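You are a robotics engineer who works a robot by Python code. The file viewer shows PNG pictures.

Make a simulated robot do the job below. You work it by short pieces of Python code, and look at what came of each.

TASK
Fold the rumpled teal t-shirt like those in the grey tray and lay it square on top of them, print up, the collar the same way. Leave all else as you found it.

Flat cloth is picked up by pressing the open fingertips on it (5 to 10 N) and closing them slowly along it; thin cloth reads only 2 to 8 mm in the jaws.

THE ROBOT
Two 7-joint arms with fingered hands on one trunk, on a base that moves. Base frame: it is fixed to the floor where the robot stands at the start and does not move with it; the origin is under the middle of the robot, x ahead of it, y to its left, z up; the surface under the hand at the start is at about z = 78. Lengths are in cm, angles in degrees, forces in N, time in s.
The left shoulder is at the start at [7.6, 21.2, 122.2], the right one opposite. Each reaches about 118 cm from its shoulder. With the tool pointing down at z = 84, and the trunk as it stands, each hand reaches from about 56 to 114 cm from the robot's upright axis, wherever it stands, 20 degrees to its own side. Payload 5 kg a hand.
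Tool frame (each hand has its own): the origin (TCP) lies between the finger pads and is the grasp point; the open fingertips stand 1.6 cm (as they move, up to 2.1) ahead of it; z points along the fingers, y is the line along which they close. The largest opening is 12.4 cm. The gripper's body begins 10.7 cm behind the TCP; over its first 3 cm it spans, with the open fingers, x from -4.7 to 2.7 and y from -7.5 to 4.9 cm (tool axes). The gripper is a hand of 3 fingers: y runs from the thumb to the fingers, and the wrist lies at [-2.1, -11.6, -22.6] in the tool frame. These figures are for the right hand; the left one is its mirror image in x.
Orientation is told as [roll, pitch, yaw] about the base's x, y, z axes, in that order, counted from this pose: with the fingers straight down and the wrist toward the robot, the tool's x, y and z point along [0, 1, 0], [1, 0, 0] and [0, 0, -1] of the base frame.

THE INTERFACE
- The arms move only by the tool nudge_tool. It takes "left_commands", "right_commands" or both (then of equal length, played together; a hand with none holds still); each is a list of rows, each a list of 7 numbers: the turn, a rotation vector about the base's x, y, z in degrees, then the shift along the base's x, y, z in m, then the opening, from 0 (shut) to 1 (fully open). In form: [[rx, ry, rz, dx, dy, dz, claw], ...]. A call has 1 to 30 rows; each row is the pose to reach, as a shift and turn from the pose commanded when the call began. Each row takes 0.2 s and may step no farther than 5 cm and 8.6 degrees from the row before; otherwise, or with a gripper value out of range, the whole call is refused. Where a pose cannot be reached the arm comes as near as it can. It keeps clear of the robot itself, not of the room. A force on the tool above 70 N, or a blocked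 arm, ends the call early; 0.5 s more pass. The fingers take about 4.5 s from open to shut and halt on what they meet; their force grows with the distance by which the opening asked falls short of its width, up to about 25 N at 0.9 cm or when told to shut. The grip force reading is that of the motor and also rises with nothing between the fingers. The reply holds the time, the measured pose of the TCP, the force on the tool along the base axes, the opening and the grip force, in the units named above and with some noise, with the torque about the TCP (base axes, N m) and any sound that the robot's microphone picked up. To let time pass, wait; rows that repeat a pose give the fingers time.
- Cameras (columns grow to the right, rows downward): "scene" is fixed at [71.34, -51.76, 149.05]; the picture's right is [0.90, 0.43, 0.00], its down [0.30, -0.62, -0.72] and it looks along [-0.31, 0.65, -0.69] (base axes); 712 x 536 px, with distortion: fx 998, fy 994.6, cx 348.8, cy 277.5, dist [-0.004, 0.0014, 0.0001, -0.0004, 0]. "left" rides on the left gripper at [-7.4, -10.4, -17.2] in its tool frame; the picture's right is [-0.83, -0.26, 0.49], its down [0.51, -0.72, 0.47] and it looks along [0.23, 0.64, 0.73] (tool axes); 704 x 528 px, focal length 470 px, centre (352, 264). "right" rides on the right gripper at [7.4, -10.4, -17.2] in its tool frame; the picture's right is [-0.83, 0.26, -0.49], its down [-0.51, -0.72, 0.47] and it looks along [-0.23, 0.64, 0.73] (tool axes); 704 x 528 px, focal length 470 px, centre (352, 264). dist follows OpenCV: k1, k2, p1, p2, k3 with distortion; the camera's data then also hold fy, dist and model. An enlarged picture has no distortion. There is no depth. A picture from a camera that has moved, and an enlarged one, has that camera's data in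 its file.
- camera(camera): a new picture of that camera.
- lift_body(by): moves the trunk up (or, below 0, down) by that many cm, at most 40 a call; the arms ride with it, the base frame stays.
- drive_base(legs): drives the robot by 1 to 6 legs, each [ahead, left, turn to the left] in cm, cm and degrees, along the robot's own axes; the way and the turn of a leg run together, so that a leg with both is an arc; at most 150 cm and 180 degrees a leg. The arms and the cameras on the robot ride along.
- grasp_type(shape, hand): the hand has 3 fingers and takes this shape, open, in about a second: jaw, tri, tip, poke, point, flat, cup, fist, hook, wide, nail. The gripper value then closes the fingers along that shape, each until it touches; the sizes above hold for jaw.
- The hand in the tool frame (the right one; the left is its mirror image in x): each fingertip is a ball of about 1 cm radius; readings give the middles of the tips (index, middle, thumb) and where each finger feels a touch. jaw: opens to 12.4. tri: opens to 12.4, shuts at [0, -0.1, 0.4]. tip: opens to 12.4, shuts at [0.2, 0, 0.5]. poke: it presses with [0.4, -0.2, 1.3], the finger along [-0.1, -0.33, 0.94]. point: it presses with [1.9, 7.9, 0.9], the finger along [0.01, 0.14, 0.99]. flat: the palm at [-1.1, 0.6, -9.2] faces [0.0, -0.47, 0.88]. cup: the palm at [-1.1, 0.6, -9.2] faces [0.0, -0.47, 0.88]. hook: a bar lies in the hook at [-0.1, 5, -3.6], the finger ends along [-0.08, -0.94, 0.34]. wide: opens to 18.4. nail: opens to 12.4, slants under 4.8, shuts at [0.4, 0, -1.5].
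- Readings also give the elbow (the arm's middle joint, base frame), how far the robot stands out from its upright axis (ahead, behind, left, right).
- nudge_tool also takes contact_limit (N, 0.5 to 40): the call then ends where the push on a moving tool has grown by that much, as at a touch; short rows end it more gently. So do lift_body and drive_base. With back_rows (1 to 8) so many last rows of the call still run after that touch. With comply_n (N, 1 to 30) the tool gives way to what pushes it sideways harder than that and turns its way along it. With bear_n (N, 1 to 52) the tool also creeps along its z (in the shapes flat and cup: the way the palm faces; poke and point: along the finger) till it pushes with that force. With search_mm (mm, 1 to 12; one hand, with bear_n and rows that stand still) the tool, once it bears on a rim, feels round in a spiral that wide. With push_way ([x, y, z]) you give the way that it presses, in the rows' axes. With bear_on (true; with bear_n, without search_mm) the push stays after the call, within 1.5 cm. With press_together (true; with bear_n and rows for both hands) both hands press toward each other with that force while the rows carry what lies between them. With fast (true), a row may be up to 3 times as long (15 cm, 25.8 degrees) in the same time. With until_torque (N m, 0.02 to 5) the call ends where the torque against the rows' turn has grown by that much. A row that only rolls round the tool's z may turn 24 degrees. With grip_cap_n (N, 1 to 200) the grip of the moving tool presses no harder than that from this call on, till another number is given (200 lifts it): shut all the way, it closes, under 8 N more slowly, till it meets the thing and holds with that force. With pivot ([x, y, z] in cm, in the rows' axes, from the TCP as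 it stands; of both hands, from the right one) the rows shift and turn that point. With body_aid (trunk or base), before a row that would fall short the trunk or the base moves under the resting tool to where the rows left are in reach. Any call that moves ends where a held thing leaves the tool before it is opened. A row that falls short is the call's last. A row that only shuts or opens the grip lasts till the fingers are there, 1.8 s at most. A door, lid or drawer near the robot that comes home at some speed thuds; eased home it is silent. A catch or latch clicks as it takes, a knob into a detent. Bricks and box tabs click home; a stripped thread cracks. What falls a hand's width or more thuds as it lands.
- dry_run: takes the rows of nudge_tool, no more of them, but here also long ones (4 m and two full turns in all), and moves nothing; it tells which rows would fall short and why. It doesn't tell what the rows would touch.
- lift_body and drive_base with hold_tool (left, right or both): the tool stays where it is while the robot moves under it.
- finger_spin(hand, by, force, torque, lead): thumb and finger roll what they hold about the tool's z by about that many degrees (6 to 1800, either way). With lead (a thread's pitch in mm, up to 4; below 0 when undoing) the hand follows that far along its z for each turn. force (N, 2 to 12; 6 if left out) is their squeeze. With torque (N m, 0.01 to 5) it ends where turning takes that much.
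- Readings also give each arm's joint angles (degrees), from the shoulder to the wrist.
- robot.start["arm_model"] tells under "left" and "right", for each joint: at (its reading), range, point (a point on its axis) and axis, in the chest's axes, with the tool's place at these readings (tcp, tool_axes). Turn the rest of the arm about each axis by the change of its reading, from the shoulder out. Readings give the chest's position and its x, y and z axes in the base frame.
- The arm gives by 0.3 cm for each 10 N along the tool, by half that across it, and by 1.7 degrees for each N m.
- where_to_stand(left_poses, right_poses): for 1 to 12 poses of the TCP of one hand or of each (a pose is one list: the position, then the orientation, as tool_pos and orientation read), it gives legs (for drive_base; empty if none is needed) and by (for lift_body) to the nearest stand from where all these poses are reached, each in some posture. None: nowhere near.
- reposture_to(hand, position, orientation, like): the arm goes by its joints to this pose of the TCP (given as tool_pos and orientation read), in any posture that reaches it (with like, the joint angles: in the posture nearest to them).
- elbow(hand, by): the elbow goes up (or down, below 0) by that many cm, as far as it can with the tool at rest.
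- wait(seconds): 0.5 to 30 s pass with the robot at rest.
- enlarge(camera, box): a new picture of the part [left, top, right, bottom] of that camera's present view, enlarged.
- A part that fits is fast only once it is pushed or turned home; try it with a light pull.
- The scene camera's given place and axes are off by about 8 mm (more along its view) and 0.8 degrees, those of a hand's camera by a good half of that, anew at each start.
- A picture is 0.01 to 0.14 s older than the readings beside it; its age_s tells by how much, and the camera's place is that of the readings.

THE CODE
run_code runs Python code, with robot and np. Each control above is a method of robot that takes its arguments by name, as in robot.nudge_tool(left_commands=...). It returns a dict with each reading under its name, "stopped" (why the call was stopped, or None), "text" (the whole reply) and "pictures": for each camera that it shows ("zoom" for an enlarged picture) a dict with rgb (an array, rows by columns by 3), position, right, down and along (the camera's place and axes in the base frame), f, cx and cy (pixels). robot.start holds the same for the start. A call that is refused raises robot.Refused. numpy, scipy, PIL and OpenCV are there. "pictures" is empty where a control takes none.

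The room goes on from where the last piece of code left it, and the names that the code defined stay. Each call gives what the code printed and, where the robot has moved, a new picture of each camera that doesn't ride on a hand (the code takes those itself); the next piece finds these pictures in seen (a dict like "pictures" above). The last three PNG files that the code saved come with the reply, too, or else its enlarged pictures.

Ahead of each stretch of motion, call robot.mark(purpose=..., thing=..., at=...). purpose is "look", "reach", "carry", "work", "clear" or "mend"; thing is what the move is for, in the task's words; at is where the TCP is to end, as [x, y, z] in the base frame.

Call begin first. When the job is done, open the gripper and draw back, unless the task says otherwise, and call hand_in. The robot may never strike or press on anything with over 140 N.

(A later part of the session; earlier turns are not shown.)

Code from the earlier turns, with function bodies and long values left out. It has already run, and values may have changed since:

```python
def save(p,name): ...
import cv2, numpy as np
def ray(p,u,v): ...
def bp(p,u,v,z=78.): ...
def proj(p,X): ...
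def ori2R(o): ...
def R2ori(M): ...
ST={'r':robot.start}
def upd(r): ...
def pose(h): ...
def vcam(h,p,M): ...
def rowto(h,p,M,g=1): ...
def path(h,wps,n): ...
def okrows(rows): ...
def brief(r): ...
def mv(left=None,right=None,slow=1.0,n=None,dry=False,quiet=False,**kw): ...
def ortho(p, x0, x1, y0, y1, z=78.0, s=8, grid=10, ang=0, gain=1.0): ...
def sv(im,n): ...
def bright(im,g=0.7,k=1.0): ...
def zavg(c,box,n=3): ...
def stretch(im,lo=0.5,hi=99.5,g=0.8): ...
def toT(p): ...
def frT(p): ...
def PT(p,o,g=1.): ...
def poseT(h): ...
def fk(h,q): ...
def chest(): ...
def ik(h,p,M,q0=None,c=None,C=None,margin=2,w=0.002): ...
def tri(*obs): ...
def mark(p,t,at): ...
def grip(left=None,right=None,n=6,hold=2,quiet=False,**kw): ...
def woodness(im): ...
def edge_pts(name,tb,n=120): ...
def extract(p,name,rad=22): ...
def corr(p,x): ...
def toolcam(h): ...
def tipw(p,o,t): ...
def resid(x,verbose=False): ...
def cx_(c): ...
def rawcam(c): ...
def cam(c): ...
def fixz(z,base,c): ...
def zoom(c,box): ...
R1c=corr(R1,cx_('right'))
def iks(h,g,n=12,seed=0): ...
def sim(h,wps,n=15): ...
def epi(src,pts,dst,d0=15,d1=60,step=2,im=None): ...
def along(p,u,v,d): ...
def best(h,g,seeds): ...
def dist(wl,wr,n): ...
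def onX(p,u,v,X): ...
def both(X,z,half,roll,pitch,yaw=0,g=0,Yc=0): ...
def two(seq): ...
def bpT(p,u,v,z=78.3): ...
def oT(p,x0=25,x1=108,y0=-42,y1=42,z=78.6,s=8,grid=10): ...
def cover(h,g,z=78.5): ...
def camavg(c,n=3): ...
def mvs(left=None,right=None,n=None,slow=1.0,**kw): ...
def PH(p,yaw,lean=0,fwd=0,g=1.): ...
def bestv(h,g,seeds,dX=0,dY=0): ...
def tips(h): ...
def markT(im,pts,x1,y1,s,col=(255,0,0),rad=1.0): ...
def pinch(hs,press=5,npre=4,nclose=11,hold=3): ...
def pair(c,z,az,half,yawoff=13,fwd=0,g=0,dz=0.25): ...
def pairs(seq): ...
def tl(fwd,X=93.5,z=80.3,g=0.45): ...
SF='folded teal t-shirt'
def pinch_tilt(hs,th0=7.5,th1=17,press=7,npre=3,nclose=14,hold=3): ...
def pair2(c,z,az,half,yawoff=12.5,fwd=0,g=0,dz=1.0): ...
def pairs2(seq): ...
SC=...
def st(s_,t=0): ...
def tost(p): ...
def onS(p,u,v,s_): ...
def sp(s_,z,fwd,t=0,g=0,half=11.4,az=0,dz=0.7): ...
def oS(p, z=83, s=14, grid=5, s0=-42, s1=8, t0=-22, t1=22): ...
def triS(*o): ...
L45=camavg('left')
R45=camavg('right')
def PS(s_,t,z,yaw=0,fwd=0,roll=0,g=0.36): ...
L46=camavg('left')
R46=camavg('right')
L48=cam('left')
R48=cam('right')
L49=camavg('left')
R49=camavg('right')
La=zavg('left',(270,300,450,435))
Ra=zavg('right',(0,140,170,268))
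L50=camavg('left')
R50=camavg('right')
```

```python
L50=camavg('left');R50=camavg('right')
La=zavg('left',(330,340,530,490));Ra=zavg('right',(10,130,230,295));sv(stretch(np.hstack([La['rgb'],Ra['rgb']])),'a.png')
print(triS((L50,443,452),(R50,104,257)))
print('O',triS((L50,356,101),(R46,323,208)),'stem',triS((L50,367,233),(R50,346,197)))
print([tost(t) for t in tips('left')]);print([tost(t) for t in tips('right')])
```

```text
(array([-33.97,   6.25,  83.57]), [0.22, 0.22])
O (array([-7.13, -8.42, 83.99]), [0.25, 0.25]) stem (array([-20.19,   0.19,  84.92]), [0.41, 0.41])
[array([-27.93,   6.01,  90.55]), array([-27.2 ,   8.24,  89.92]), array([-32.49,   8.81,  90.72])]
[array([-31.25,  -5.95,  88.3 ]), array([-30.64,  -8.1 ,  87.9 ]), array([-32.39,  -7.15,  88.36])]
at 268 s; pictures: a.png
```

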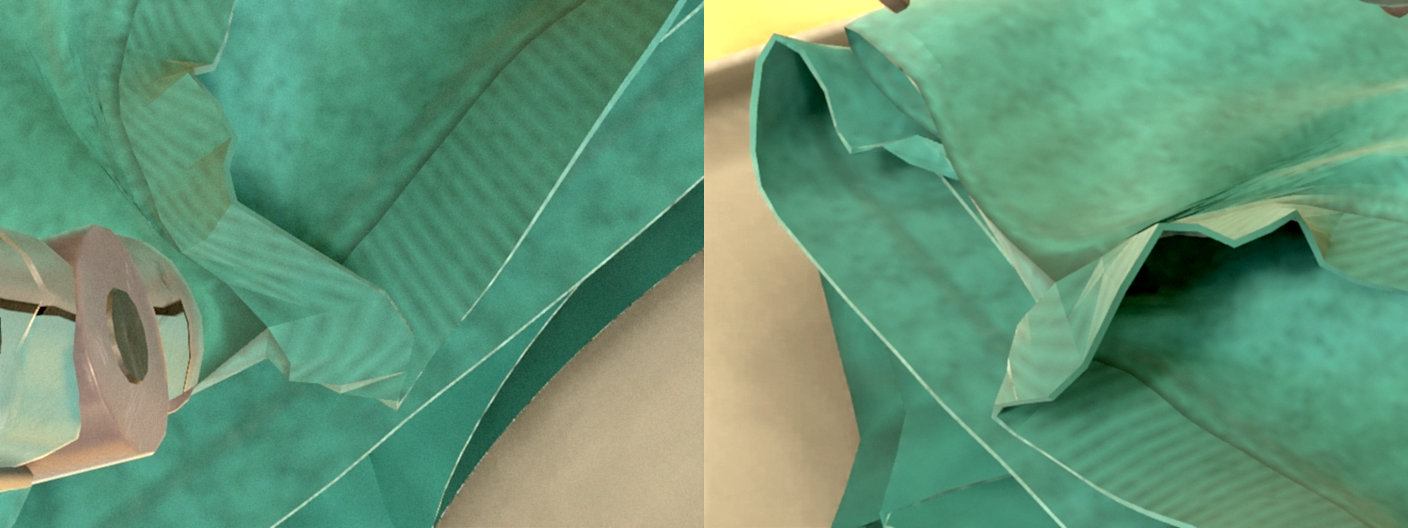

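```python
print('arch',triS((La,233,203),(Ra,456,228)),triS((La,200,72),(Ra,592,215)),triS((La,410,335),(Ra,381,365)))
print('shoulder',triS((La,200,390),(Ra,285,225)))
sv(np.hstack([oS(L50,84,s=20,s0=-40,s1=-10,t0=-17,t1=17),oS(R50,84,s=20,s0=-40,s1=-10,t0=-17,t1=17)]),'a.png')
```

```text
arch (array([-30.88,   6.36,  85.78]), [0.22, 0.22]) (array([-28.87,   5.36,  85.72]), [0.26, 0.26]) (array([-33.47,   5.49,  84.8 ]), [0.54, 0.54])
shoulder (array([-32.4 ,   8.49,  84.97]), [0.19, 0.19])
at 268 s; pictures: a.png
```

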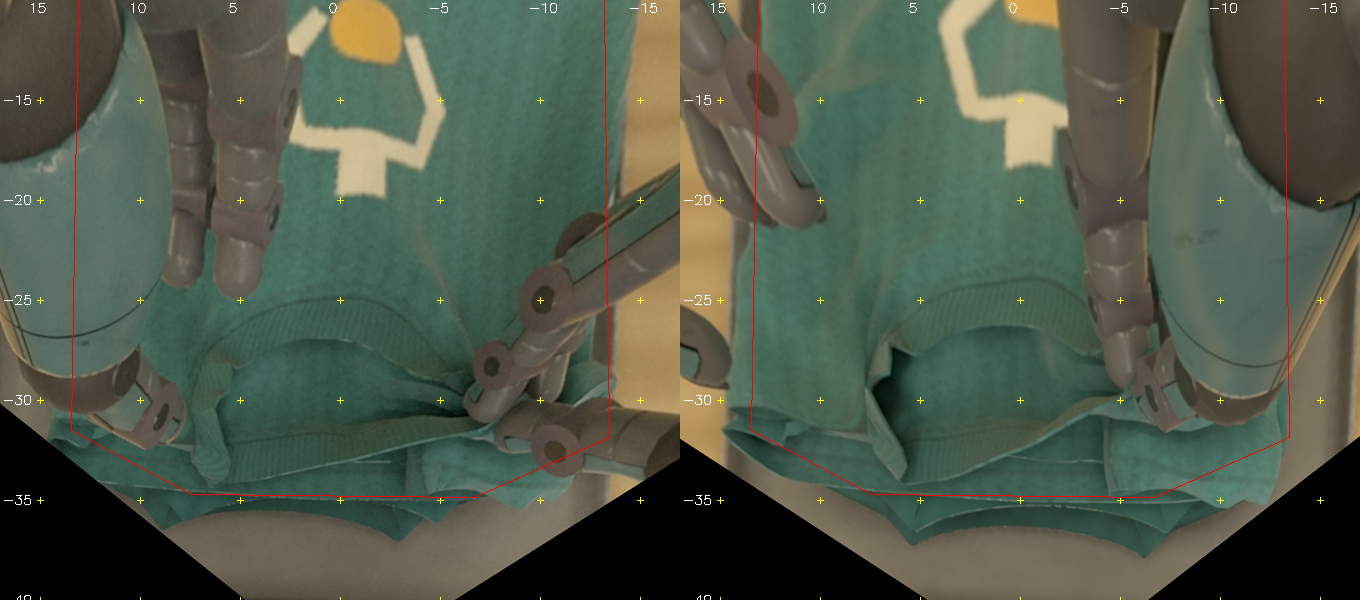

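```python
mark('reach','collar of the folded teal t-shirt',list(st(-32.2,7.2))+[85.3])
r=mvs(left=[PS(-32,7.4,88,-18,0,-10,0.32),PS(-32.2,7.2,85.3,-16,5,-8,0.32)],n=6)
L51=cam('left');R51=cam('right');sv(bright(np.hstack([L51['rgb'],R51['rgb']])),'a.png')
r=mvs(left=PS(-30.8,6.9,85.2,-16,5,-8,0),n=9,quiet=True)
r=grip(left=0,n=1,hold=2);print(r['left_fingertips'])
L52=camavg('left');R52=camavg('right');sv(bright(np.hstack([L52['rgb'],R52['rgb']])),'b.png')
```

```text
t 269.6 stopped None
  left [31.63, -61.65, 85.26] [-6.1, -7.1, -35.2] F [-0.1, 0.0, 0.3] w 4.03 gf 0.1 q [78.4, 54.4, -72.4, 138.2, 24.9, -72.1, 69.9] el [26.4, -5.69, 103.11]
  right [27.03, -75.19, 88.5] [11.0, -4.1, -0.1] F [0.6, 0.4, -0.2] w 0.43 gf 24.8 q [120.0, 56.1, -111.9, 136.6, 35.0, -52.1, 84.2] el [-9.1, -117.39, 121.42]
   left joints allow a turn about the tool's z of: [250.0, -50.0] | trunk travel left (down, up): [-41.5, 14.8] | robot x, y, heading: [-23.68, -49.42, -20.4] | chest position: [-17.92, -51.23, 123.0]
t 273.4 stopped None
  left [32.81, -62.42, 85.2] [-6.1, -7.0, -34.8] F [0.0, -0.1, 0.6] w 0.0 gf 24.5 q [78.8, 53.3, -72.0, 136.4, 25.5, -72.0, 69.4] el [26.9, -6.49, 102.8]
  right [27.03, -75.19, 88.5] [11.0, -4.1, -0.1] F [0.6, 0.4, -0.1] w 0.43 gf 25.0 q [120.0, 56.1, -111.9, 136.6, 35.0, -52.1, 84.2] el [-9.1, -117.39, 121.42]
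   left_mean force: [0.01, -0.25, 0.68] | right_mean force: [0.62, 0.4, -0.12] | left joints allow a turn about the tool's z of: [250.0, -50.0] | trunk travel left (down, up): [-41.5, 14.8] | robot x, y, heading: [-23.68, -49.42, -20.4] | chest position: [-17.93, -51.23, 123.0]
[[-0.75, 0.5, 0.47], [1.53, 0.23, 0.49], [0.08, -1.04, 0.43]]
at 273 s; pictures: scene, a.png, b.png
```

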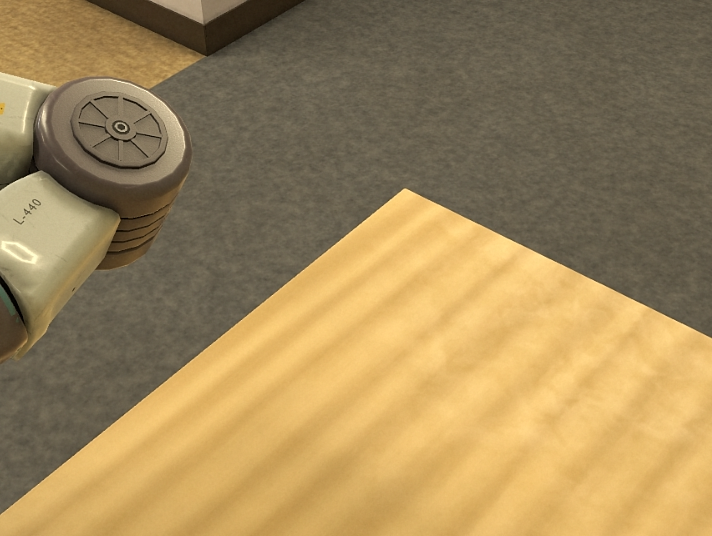

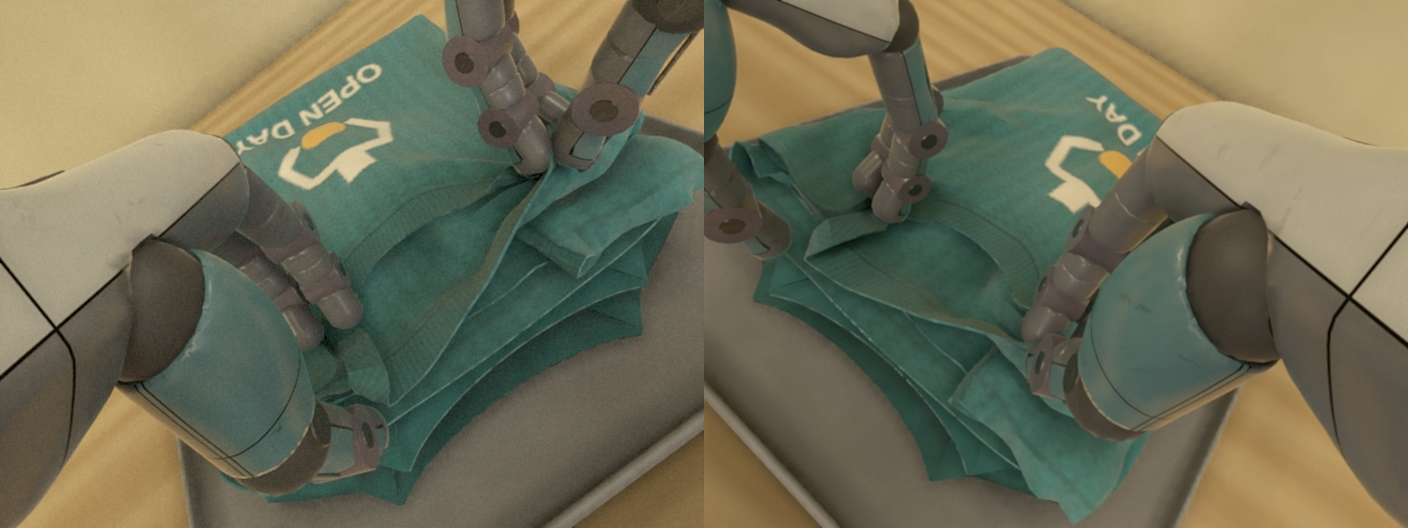

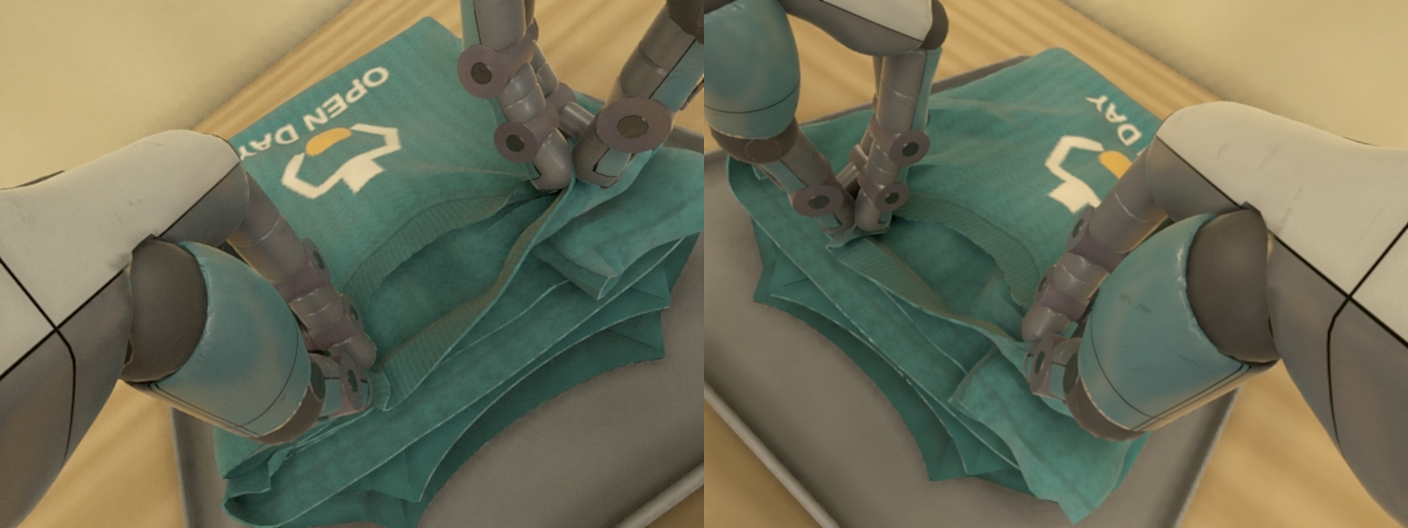

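```python
L=cam('left');R=cam('right')
from PIL import Image
im=np.hstack([L['rgb'],R['rgb']])
sv(im,'both.png')
print(tost(poseT('left')[0]) if False else '')
print(tips('left'),tips('right'))
```

```text
[[ 45.84 -54.7   84.88]
 [ 46.48 -52.52  84.58]
 [ 44.74 -53.36  84.64]] [[ 43.61 -66.45  88.33]
 [ 44.   -68.66  88.01]
 [ 42.35 -67.51  88.38]]
at 273 s; pictures: both.png
```

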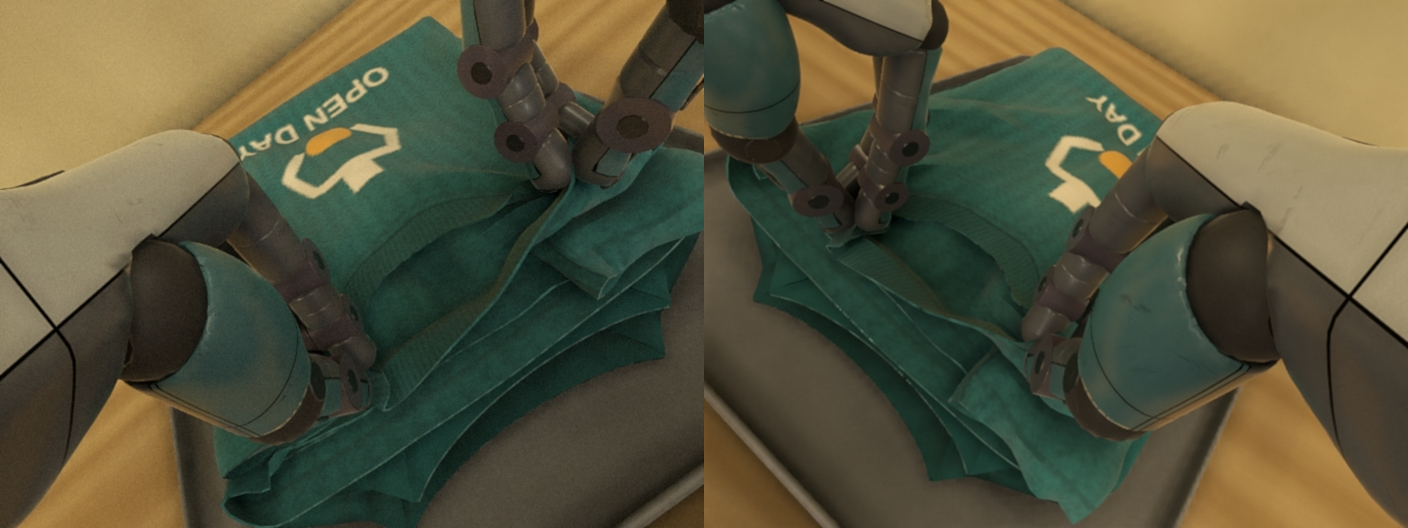

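```python
a=zavg('right',[60,130,300,310],3);b=zavg('left',[400,110,704,338],3)
sv(bright(a['rgb']),'a.png');sv(bright(b['rgb']),'b.png')
r=robot.wait(seconds=0.5);print(r['text'])
```

```text
time: 273.9
left_tool_pos: [32.81, -62.42, 85.2]
left_orientation: [-6.1, -7.0, -34.8]
left_contact_force: [0.0, -0.2, 0.7]
left_mean force: [-0.03, -0.26, 0.66]
left_torque: [0.09, 0.06, 0.01]
left_grip_width: 0.0
left_grasp_force: 25.0
left_shape: jaw
left_fingertips: [[-0.75, 0.5, 0.47], [1.53, 0.23, 0.49], [0.08, -1.04, 0.43]]
left_joint angles: [78.8, 53.3, -72.0, 136.4, 25.5, -72.0, 69.4]
left_elbow: [26.9, -6.49, 102.8]
right_tool_pos: [27.03, -75.19, 88.5]
right_orientation: [11.0, -4.1, -0.1]
right_contact_force: [0.6, 0.4, -0.1]
right_mean force: [0.63, 0.41, -0.11]
right_torque: [-0.05, 0.04, -0.03]
right_grip_width: 0.43
right_grasp_force: 24.9
right_shape: jaw
right_fingertips: [[0.77, 1.02, 0.4], [-1.49, 0.9, 0.28], [0.05, -0.43, 0.1]]
right_joint angles: [120.0, 56.1, -111.9, 136.6, 35.0, -52.1, 84.2]
right_elbow: [-9.1, -117.39, 121.42]
trunk travel left (down, up): [-41.5, 14.8]
robot x, y, heading: [-23.68, -49.42, -20.4]
stands out: [63.0, 27.0, 66.0, 68.0]
chest position: [-17.93, -51.23, 123.0]
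chest axes: [[0.8234, -0.3042, -0.4791], [0.3466, 0.938, 0.0], [0.4494, -0.166, 0.8778]]
at 274 s; pictures: scene, a.png, b.png
```

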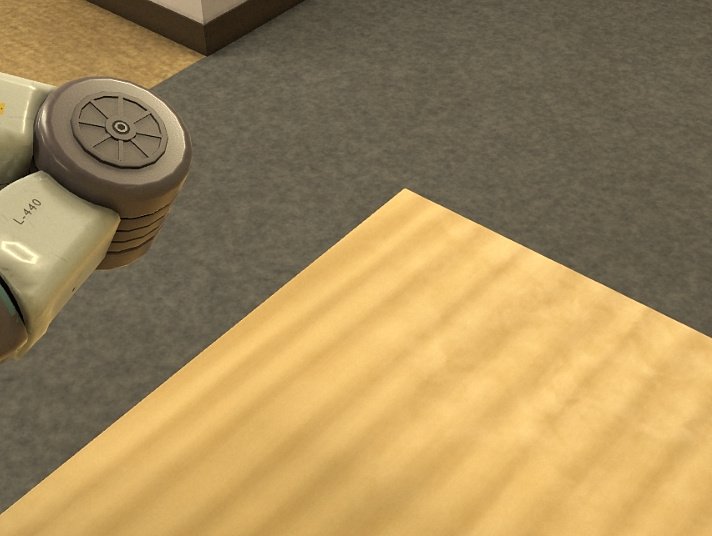

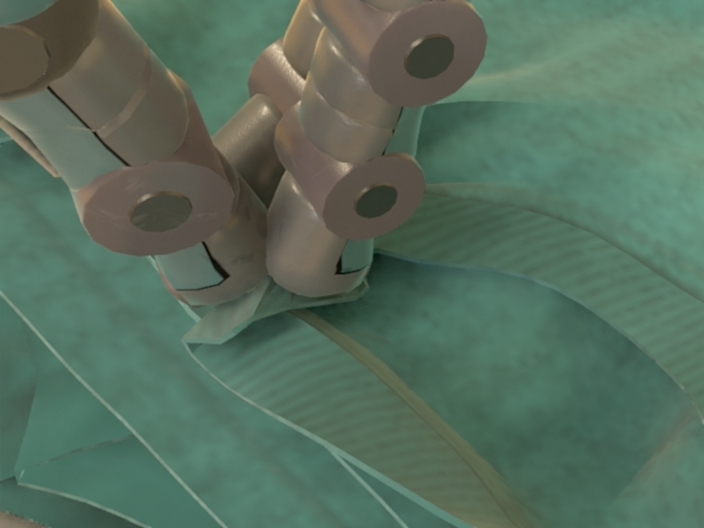

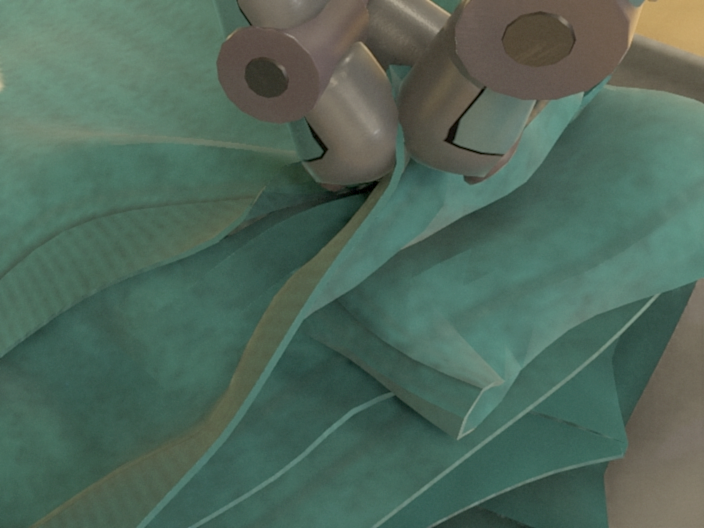

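```python
mark('work',SF,list(st(-31.5,7))+[88])
r=mvs(left=PS(-31.5,7,88,-18,0,-12,0),n=5)
L=cam('left');R=cam('right')
sv(np.hstack([L['rgb'],R['rgb']]),'both.png')
a=zavg('right',[40,90,320,300],3);sv(bright(a['rgb']),'a.png')
```

```text
t 275.4 stopped None
  left [32.3, -62.19, 88.07] [-11.7, -3.9, -37.4] F [0.7, -0.2, -0.1] w 0.0 gf 25.2 q [80.9, 56.1, -68.8, 136.4, 37.3, -66.8, 66.2] el [26.8, -4.8, 105.0]
  right [27.03, -75.2, 88.49] [11.0, -4.1, -0.2] F [0.6, 0.4, -0.2] w 0.43 gf 24.9 q [120.0, 56.1, -111.9, 136.6, 35.0, -52.1, 84.2] el [-9.1, -117.39, 121.42]
   left joints allow a turn about the tool's z of: [240.0, -100.0] | trunk travel left (down, up): [-41.5, 14.8] | robot x, y, heading: [-23.68, -49.42, -20.4] | chest position: [-17.92, -51.23, 123.0]
at 275 s; pictures: scene, both.png, a.png
```

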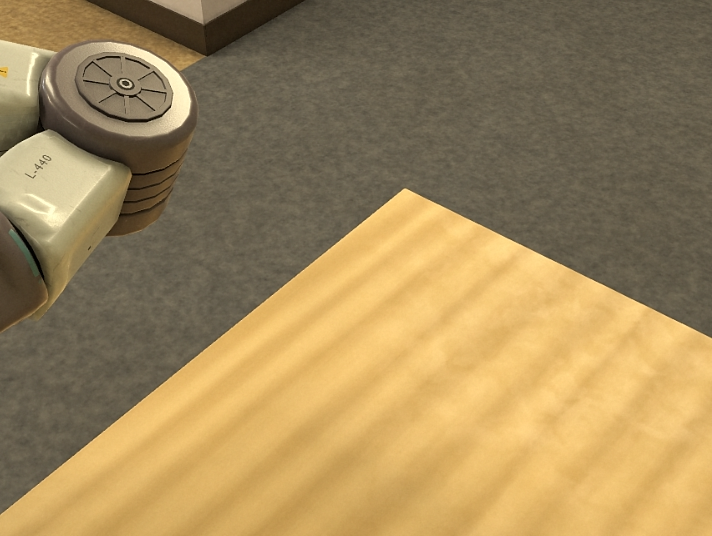

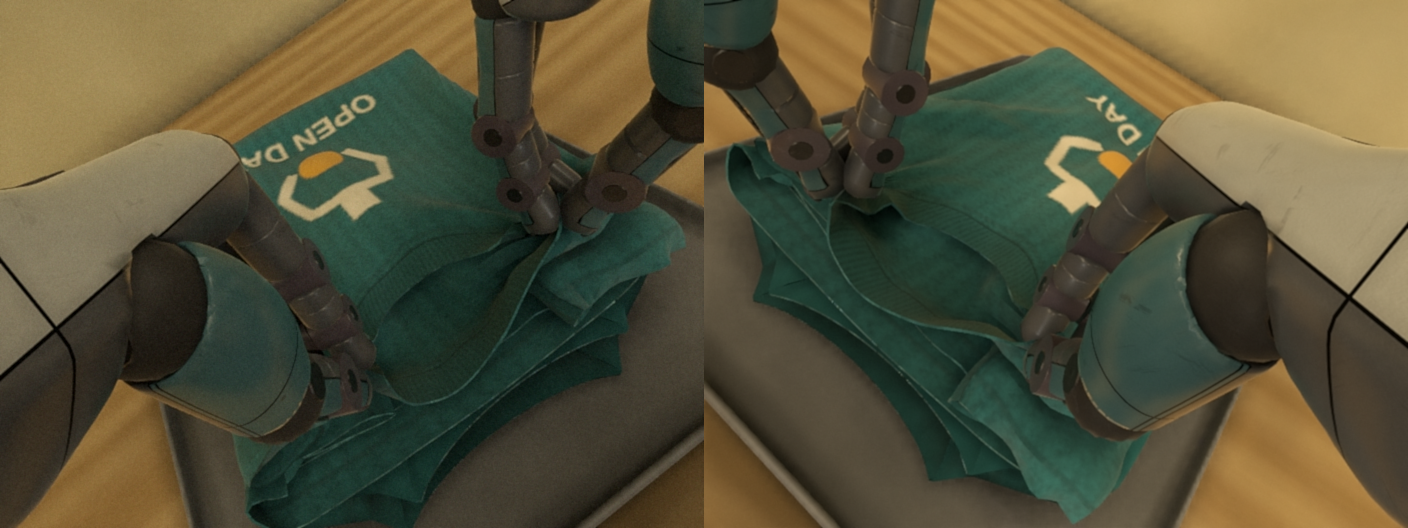

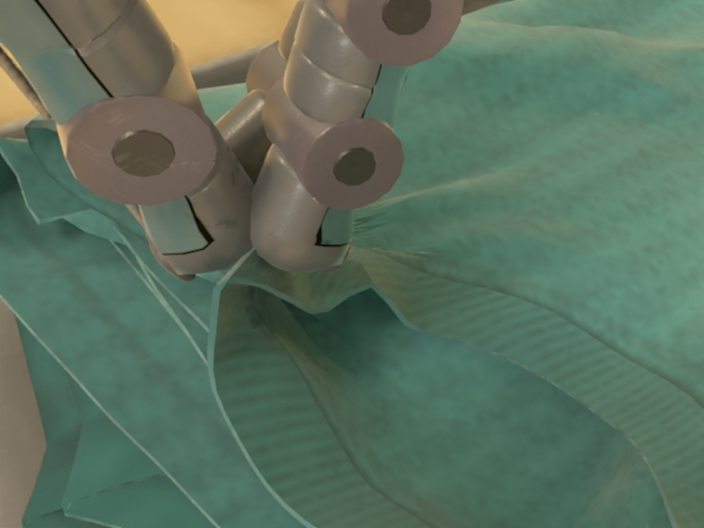

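```python
L=camavg('left');R=camavg('right')
sv(np.hstack([oS(L,84.5),oS(R,84.5)]),'o.png')
import os,glob
print(sorted(glob.glob('*.png'),key=os.path.getmtime)[-40:])
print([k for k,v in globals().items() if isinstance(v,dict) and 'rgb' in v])
print(SC)
```

```text
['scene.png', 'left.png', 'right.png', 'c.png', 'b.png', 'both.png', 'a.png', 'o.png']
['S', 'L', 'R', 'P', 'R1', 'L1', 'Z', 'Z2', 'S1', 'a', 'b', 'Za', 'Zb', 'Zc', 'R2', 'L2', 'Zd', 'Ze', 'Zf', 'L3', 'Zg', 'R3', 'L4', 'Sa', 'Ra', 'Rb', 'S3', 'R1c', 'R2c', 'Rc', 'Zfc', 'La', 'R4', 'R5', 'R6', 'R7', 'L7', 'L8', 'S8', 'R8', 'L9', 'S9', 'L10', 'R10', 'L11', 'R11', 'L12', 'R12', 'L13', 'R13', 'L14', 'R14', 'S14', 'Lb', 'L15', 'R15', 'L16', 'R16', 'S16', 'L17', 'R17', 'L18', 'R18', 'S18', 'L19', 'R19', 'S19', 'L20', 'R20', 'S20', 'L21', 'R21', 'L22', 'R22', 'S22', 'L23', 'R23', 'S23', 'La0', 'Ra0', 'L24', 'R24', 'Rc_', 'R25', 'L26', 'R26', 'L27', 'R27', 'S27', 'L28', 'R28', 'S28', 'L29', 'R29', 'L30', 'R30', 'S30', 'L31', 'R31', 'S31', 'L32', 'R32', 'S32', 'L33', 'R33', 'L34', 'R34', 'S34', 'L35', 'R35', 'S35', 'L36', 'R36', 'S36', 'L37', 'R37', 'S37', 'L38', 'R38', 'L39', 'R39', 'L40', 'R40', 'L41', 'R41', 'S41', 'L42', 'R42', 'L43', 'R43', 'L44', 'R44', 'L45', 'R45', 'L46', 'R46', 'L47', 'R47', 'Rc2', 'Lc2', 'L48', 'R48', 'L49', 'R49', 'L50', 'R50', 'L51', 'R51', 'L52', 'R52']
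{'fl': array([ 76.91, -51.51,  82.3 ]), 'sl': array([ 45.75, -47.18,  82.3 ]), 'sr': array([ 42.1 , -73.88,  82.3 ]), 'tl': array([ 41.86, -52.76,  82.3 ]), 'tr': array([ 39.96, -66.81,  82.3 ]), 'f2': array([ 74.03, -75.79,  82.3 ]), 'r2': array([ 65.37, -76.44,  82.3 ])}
at 275 s; pictures: o.png
```

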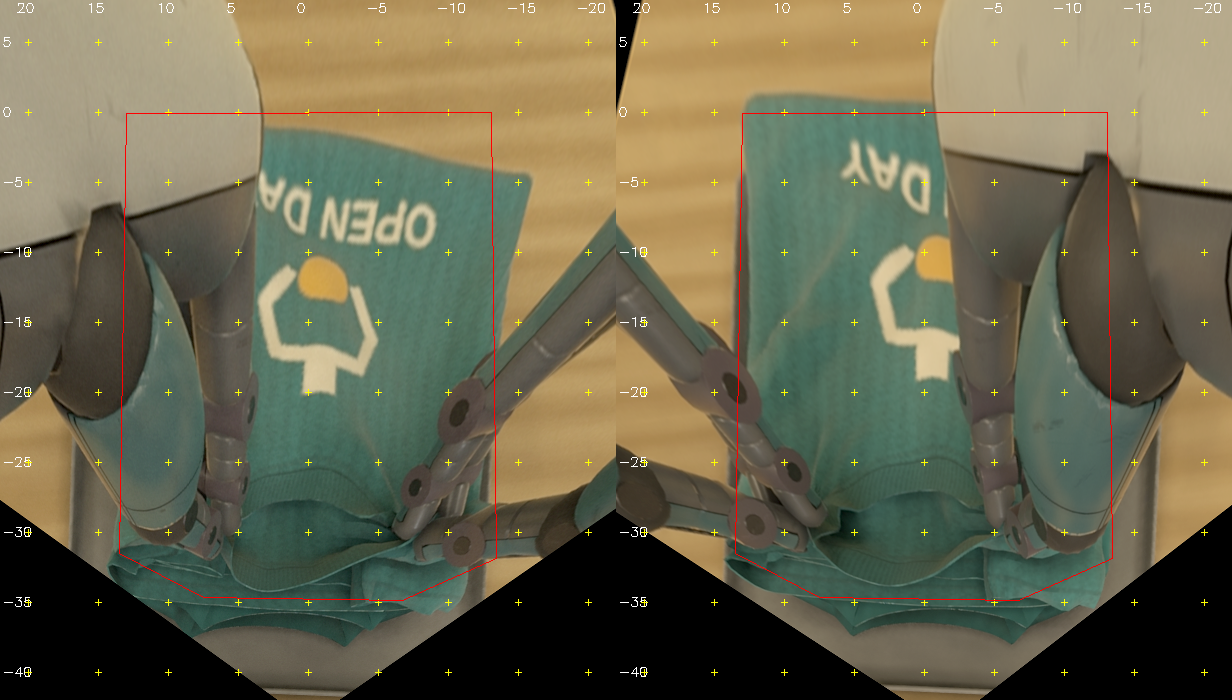

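```python
ks=[k for k,v in globals().items() if isinstance(v,dict) and 'rgb' in v and k[0] in 'LR' and v['rgb'].shape[:2]==(528,704)]
good=[]
for k in ks:
    p=globals()[k];c=frT(np.r_[st(-16,0),82.3]);d=c-np.array(p['position'])
    zz=d@np.array(p['along'])
    if zz>0:
        u=p['cx']+p['f']*(d@np.array(p['right']))/zz;v=p['cy']+p['f']*(d@np.array(p['down']))/zz
        if 0<u<704 and 0<v<528: good.append(k)
print(good)
tiles=[]
for k in good:
    im=cv2.resize(bright(globals()[k]['rgb']),(235,176));cv2.putText(im,k,(3,15),0,0.6,(255,0,0),2);tiles.append(im)
while len(tiles)%6: tiles.append(np.zeros_like(tiles[0]))
sv(np.vstack([np.hstack(tiles[i:i+6]) for i in range(0,len(tiles),6)]),'sheet.png')
```

```text
['L', 'R', 'R1', 'R1c', 'L8', 'R14', 'Lb', 'L20', 'L21', 'L22', 'L42', 'R42', 'L43', 'R43', 'L44', 'R44', 'L45', 'R45', 'L46', 'R46', 'L47', 'R47', 'L48', 'R48', 'L49', 'R49', 'L50', 'R50', 'L51', 'R51', 'L52', 'R52']
at 275 s; pictures: sheet.png
```

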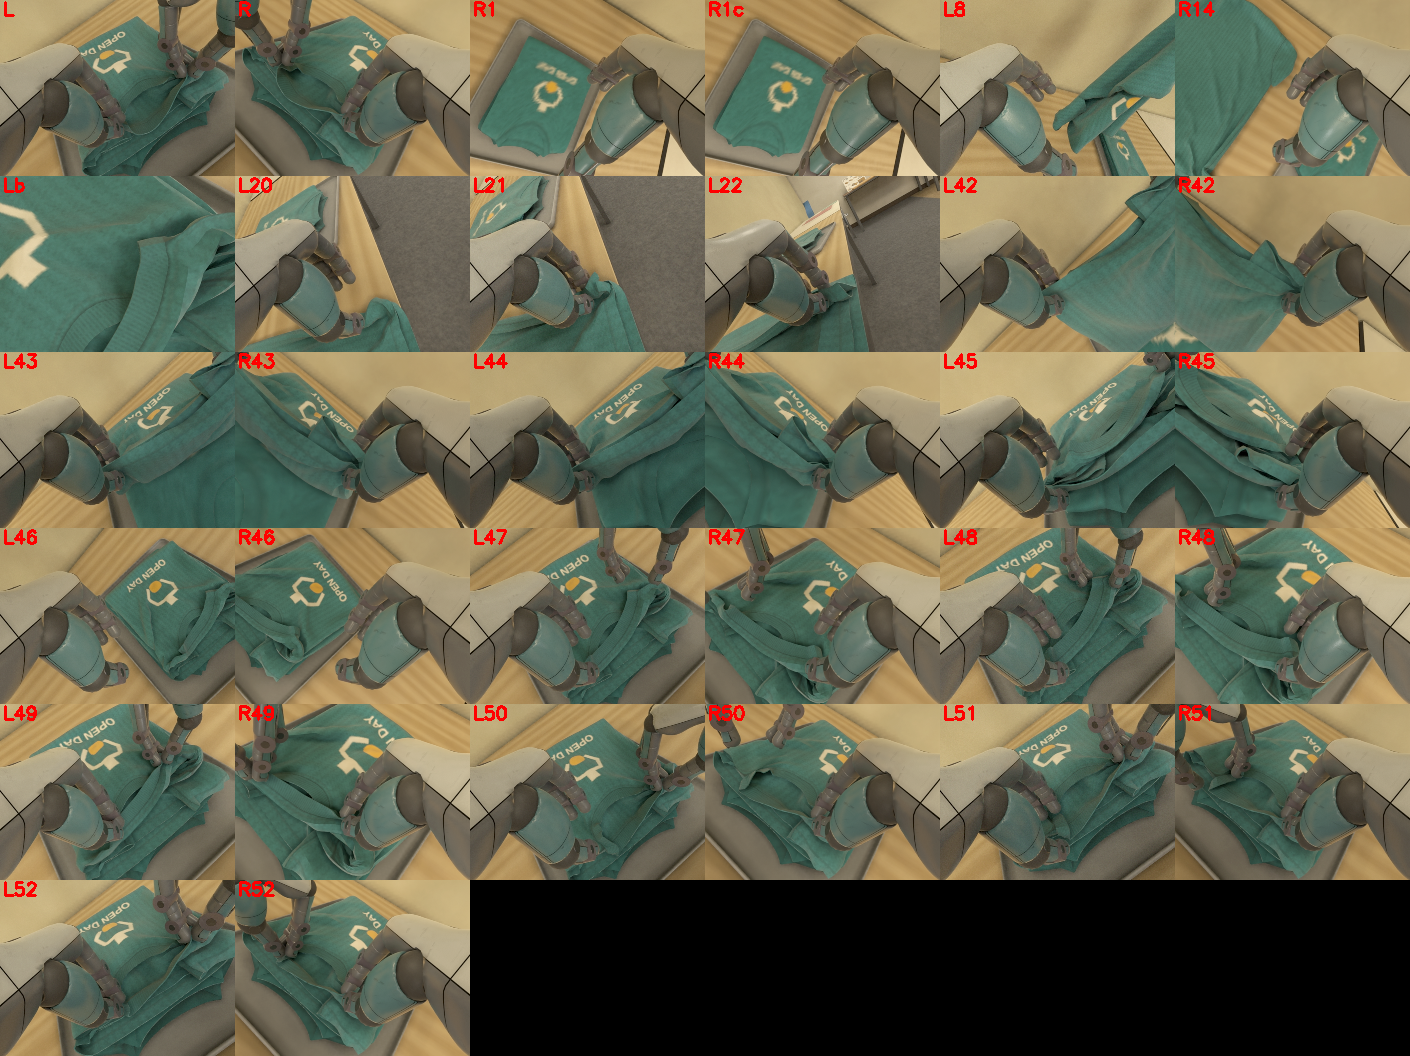

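```python
sv(np.hstack([oS(R1c,82.3,s=11),oS(L46,84.3,s=11),oS(R46,84.3,s=11)]),'o.png')
sv(np.hstack([bright(L46['rgb']),bright(R46['rgb'])]),'a.png')
sv(np.hstack([bright(L45['rgb']),bright(R45['rgb'])]),'b.png')
```

```text
at 275 s; pictures: o.png, a.png, b.png
```

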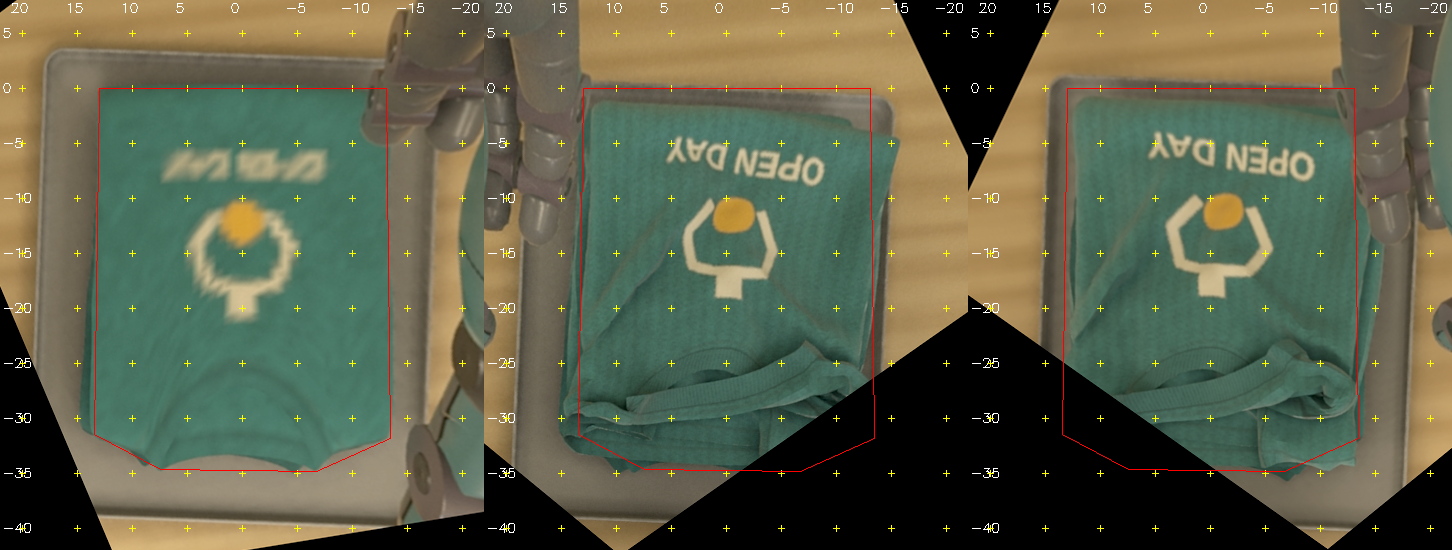

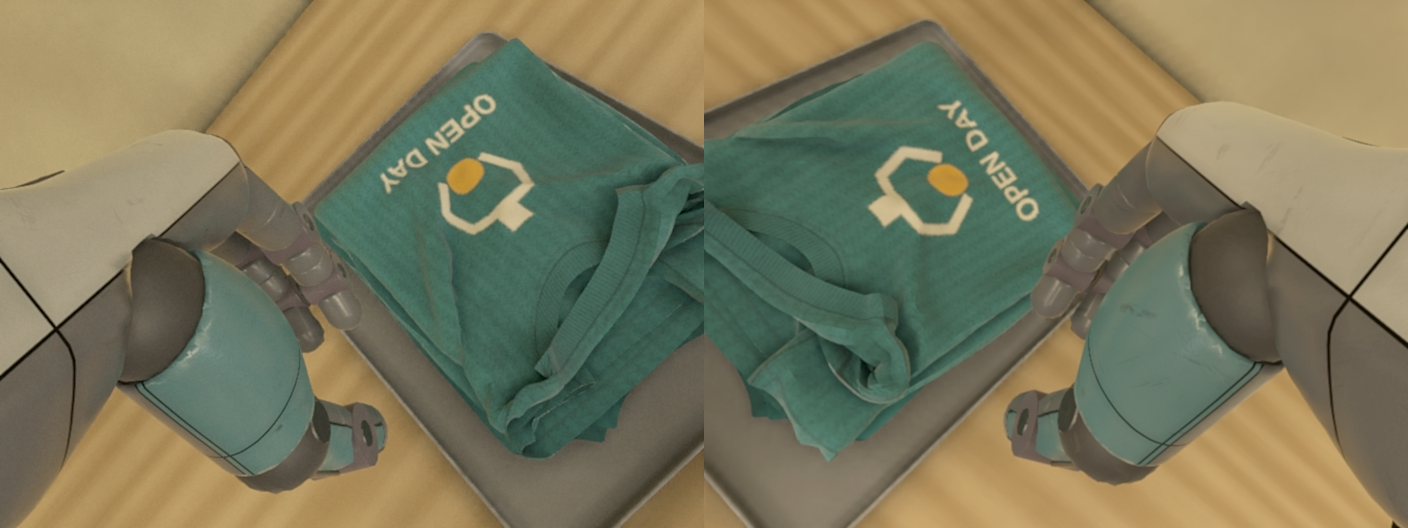

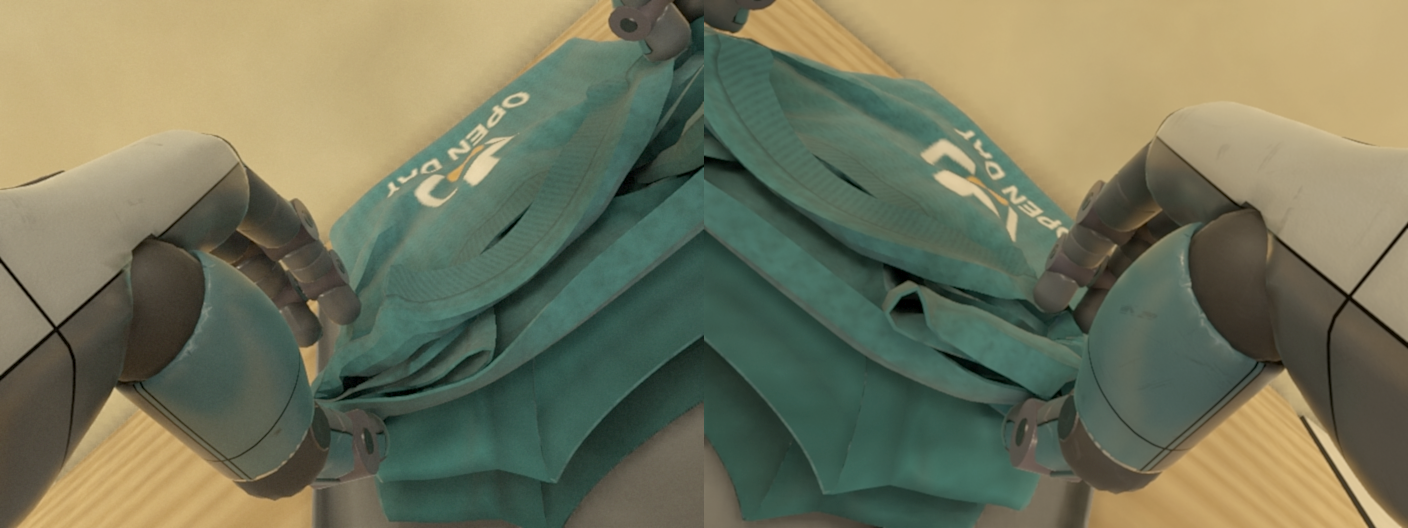

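```python
def chk(left=None,right=None,n=12):
    W={h:([w] if isinstance(w,tuple) else w) for h,w in(('left',left),('right',right)) if w is not None}
    rows={h+'_commands':path(h,w,n) for h,w in W.items()}
    return robot.dry_run(**rows)['text'][:300]
for fw,ro in((0,22),(-6,18),(-10,14)):
    print(fw,ro,chk(left=[PS(-35.8,7.3,86.2,-18,fw,-ro*0.8,0)],right=[PS(-40,-7,86.5,20,fw,ro,0)]))
```

```text
0 22 right hand would fall short: row 11, 12 (row 11: joint 4 at its end (1 is at the shoulder); short by 0.6 cm and 1.0 degrees; the last pose is in reach with the trunk moved by 5.0 cm; with body_aid the robot looks for a place from which the rows are in reach)
left fingertips at the last pose, as now 
-6 18 every row is in reach
left fingertips at the last pose, as now bent (base frame): [[28.1, -61.4, 85.9], [29.2, -59.5, 85.3], [27.4, -59.7, 85.8]]
right fingertips at the last pose, as now bent (base frame): [[20.5, -71.5, 86.4], [20.4, -73.7, 85.7], [19.0, -72.3, 86.4]]
-10 14 every row is in reach
left fingertips at the last pose, as now bent (base frame): [[28.0, -61.4, 85.8], [29.2, -59.4, 85.3], [27.4, -59.7, 85.8]]
right fingertips at the last pose, as now bent (base frame): [[20.4, -71.5, 86.3], [20.4, -73.8, 85.7], [19.0, -72.3, 86.5]]
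at 275 s; pictures: scene
```

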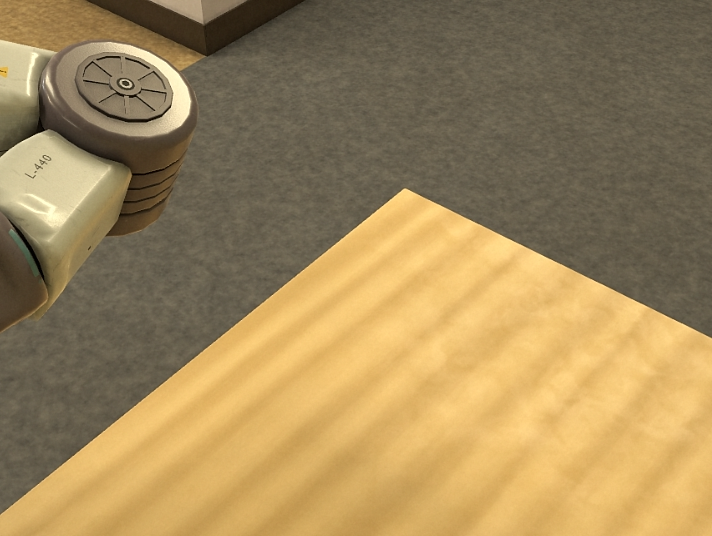

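```python
mark('work',SF,list(st(-40,-7))+[86.5])
r=mvs(left=[PS(-34,7.2,88,-18,-2,-13,0),PS(-35.8,7.3,86.2,-18,-4,-14,0)],right=[PS(-37,-7,88.4,20,-4,16,0),PS(-40,-7,86.5,20,-6,18,0)],n=10)
L53=camavg('left');R53=camavg('right')
sv(np.hstack([bright(L53['rgb']),bright(R53['rgb'])]),'both.png')
sv(np.hstack([oS(L53,84.5,s0=-46,s1=4),oS(R53,84.5,s0=-46,s1=4)]),'o.png')
```

```text
t 277.7 stopped None
  left [28.24, -60.37, 86.12] [-14.3, -0.5, -37.8] F [0.3, -0.4, 0.1] w 0.0 gf 25.2 q [78.4, 58.7, -70.1, 139.4, 38.1, -65.2, 68.2] el [25.21, -2.9, 105.01]
  right [19.54, -72.46, 86.5] [18.9, -0.7, 1.1] F [1.1, 0.3, 0.4] w 0.43 gf 25.1 q [116.0, 61.7, -114.0, 142.7, 32.3, -47.1, 87.1] el [-13.78, -118.59, 119.38]
   left joints allow a turn about the tool's z of: [240.0, -100.0] | right joints allow a turn about the tool's z of: [10.0, -40.0] | trunk travel left (down, up): [-41.5, 14.8] | robot x, y, heading: [-23.68, -49.42, -20.4] | chest position: [-17.92, -51.23, 122.97]
at 278 s; pictures: scene, both.png, o.png
```

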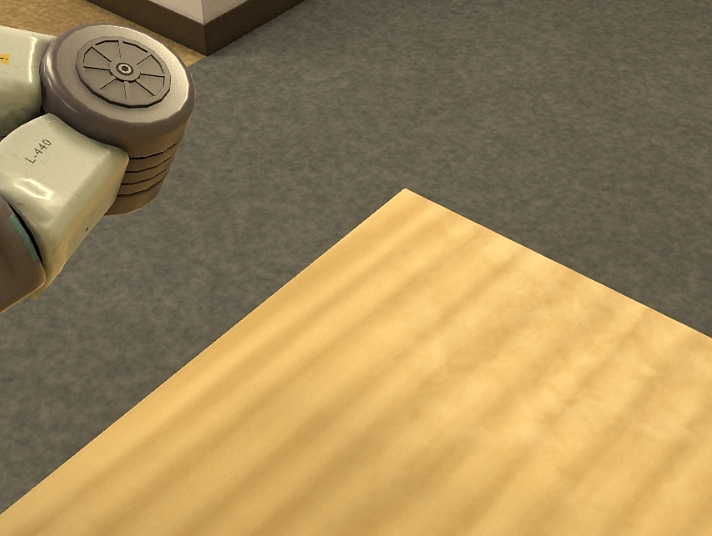

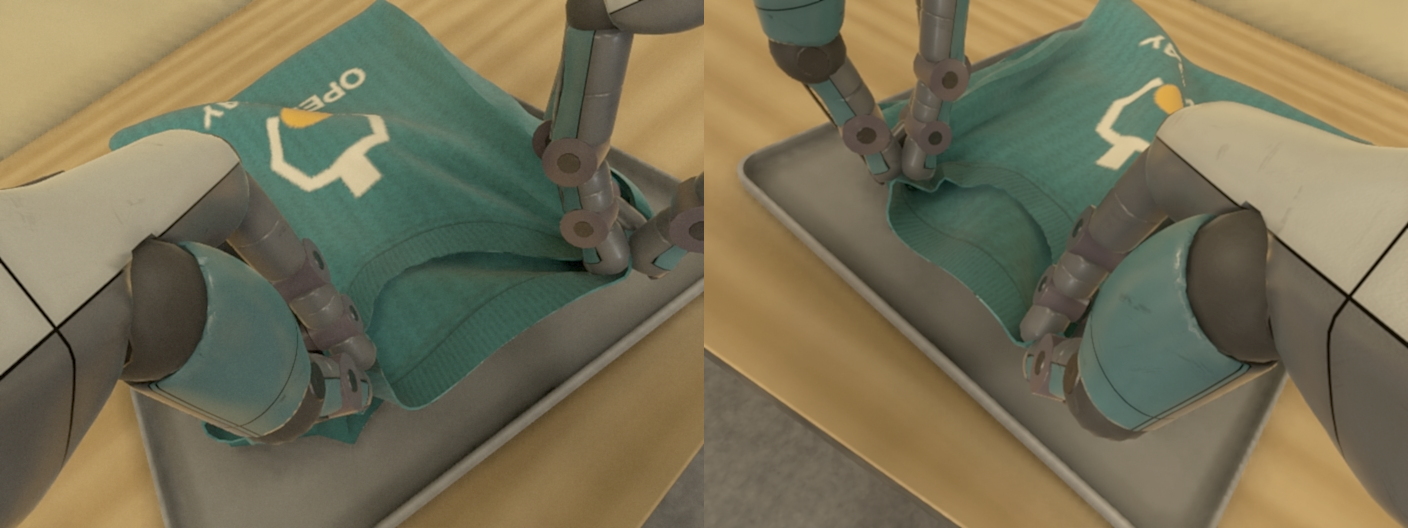

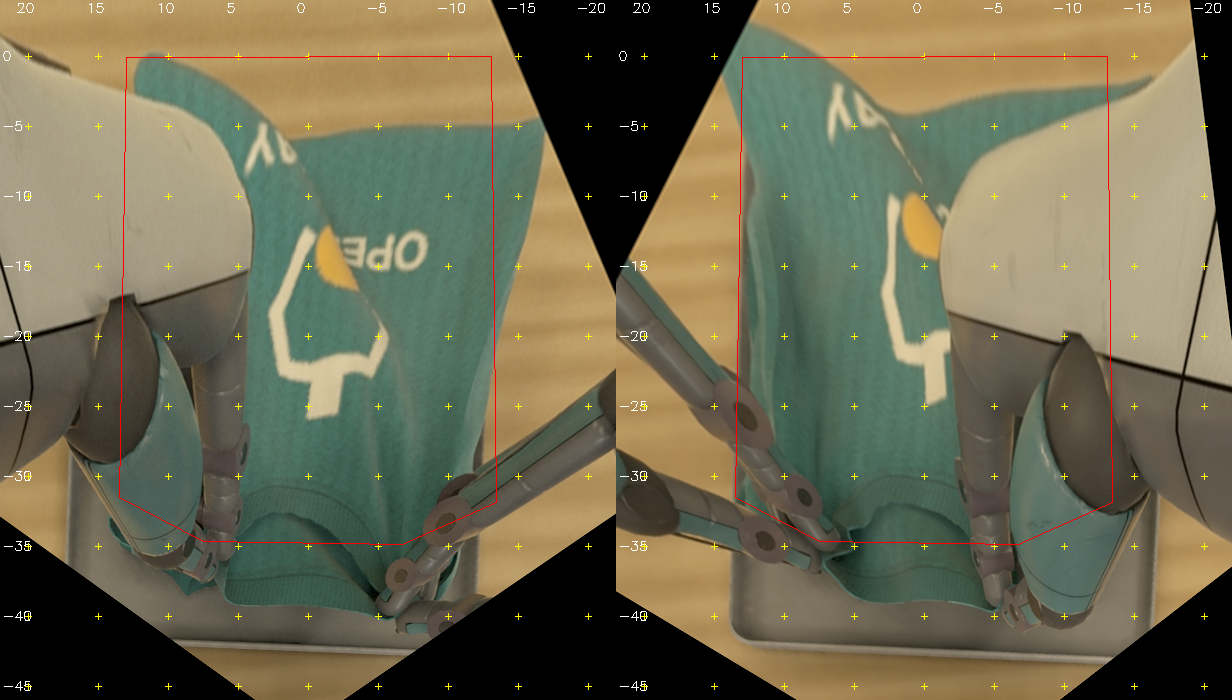

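```python
a=zavg('left',[90,0,450,270],3);b=zavg('right',[330,0,690,270],3)
sv(bright(a['rgb']),'a.png');sv(bright(b['rgb']),'b.png')
print('stem',triS((L53,362,190),(R53,405,166)))
print('Y',triS((L53,207,125),(R53,439,44)))
print('tip of jaw',triS((L53,273,118),(R53,458,80)))
print('orange',triS((L53,292,117),(R53,463,97)))
print(L53['position'],R53['position'],tost(toT(L53['position'])),tost(toT(R53['position'])))
```

```text
stem (array([-24.49,  -0.9 ,  83.99]), [0.43, 0.43])
Y (array([-11.33,   4.49,  86.66]), [0.37, 0.37])
tip of jaw (array([-15.73,   0.45,  86.81]), [0.46, 0.46])
orange (array([-16.48,  -0.7 ,  86.34]), [0.33, 0.33])
[ 17.7  -56.45 104.5 ] [  9.01 -71.58 104.5 ] [-47.09   7.45 104.5 ] [-50.18  -9.72 104.5 ]
at 278 s; pictures: a.png, b.png
```

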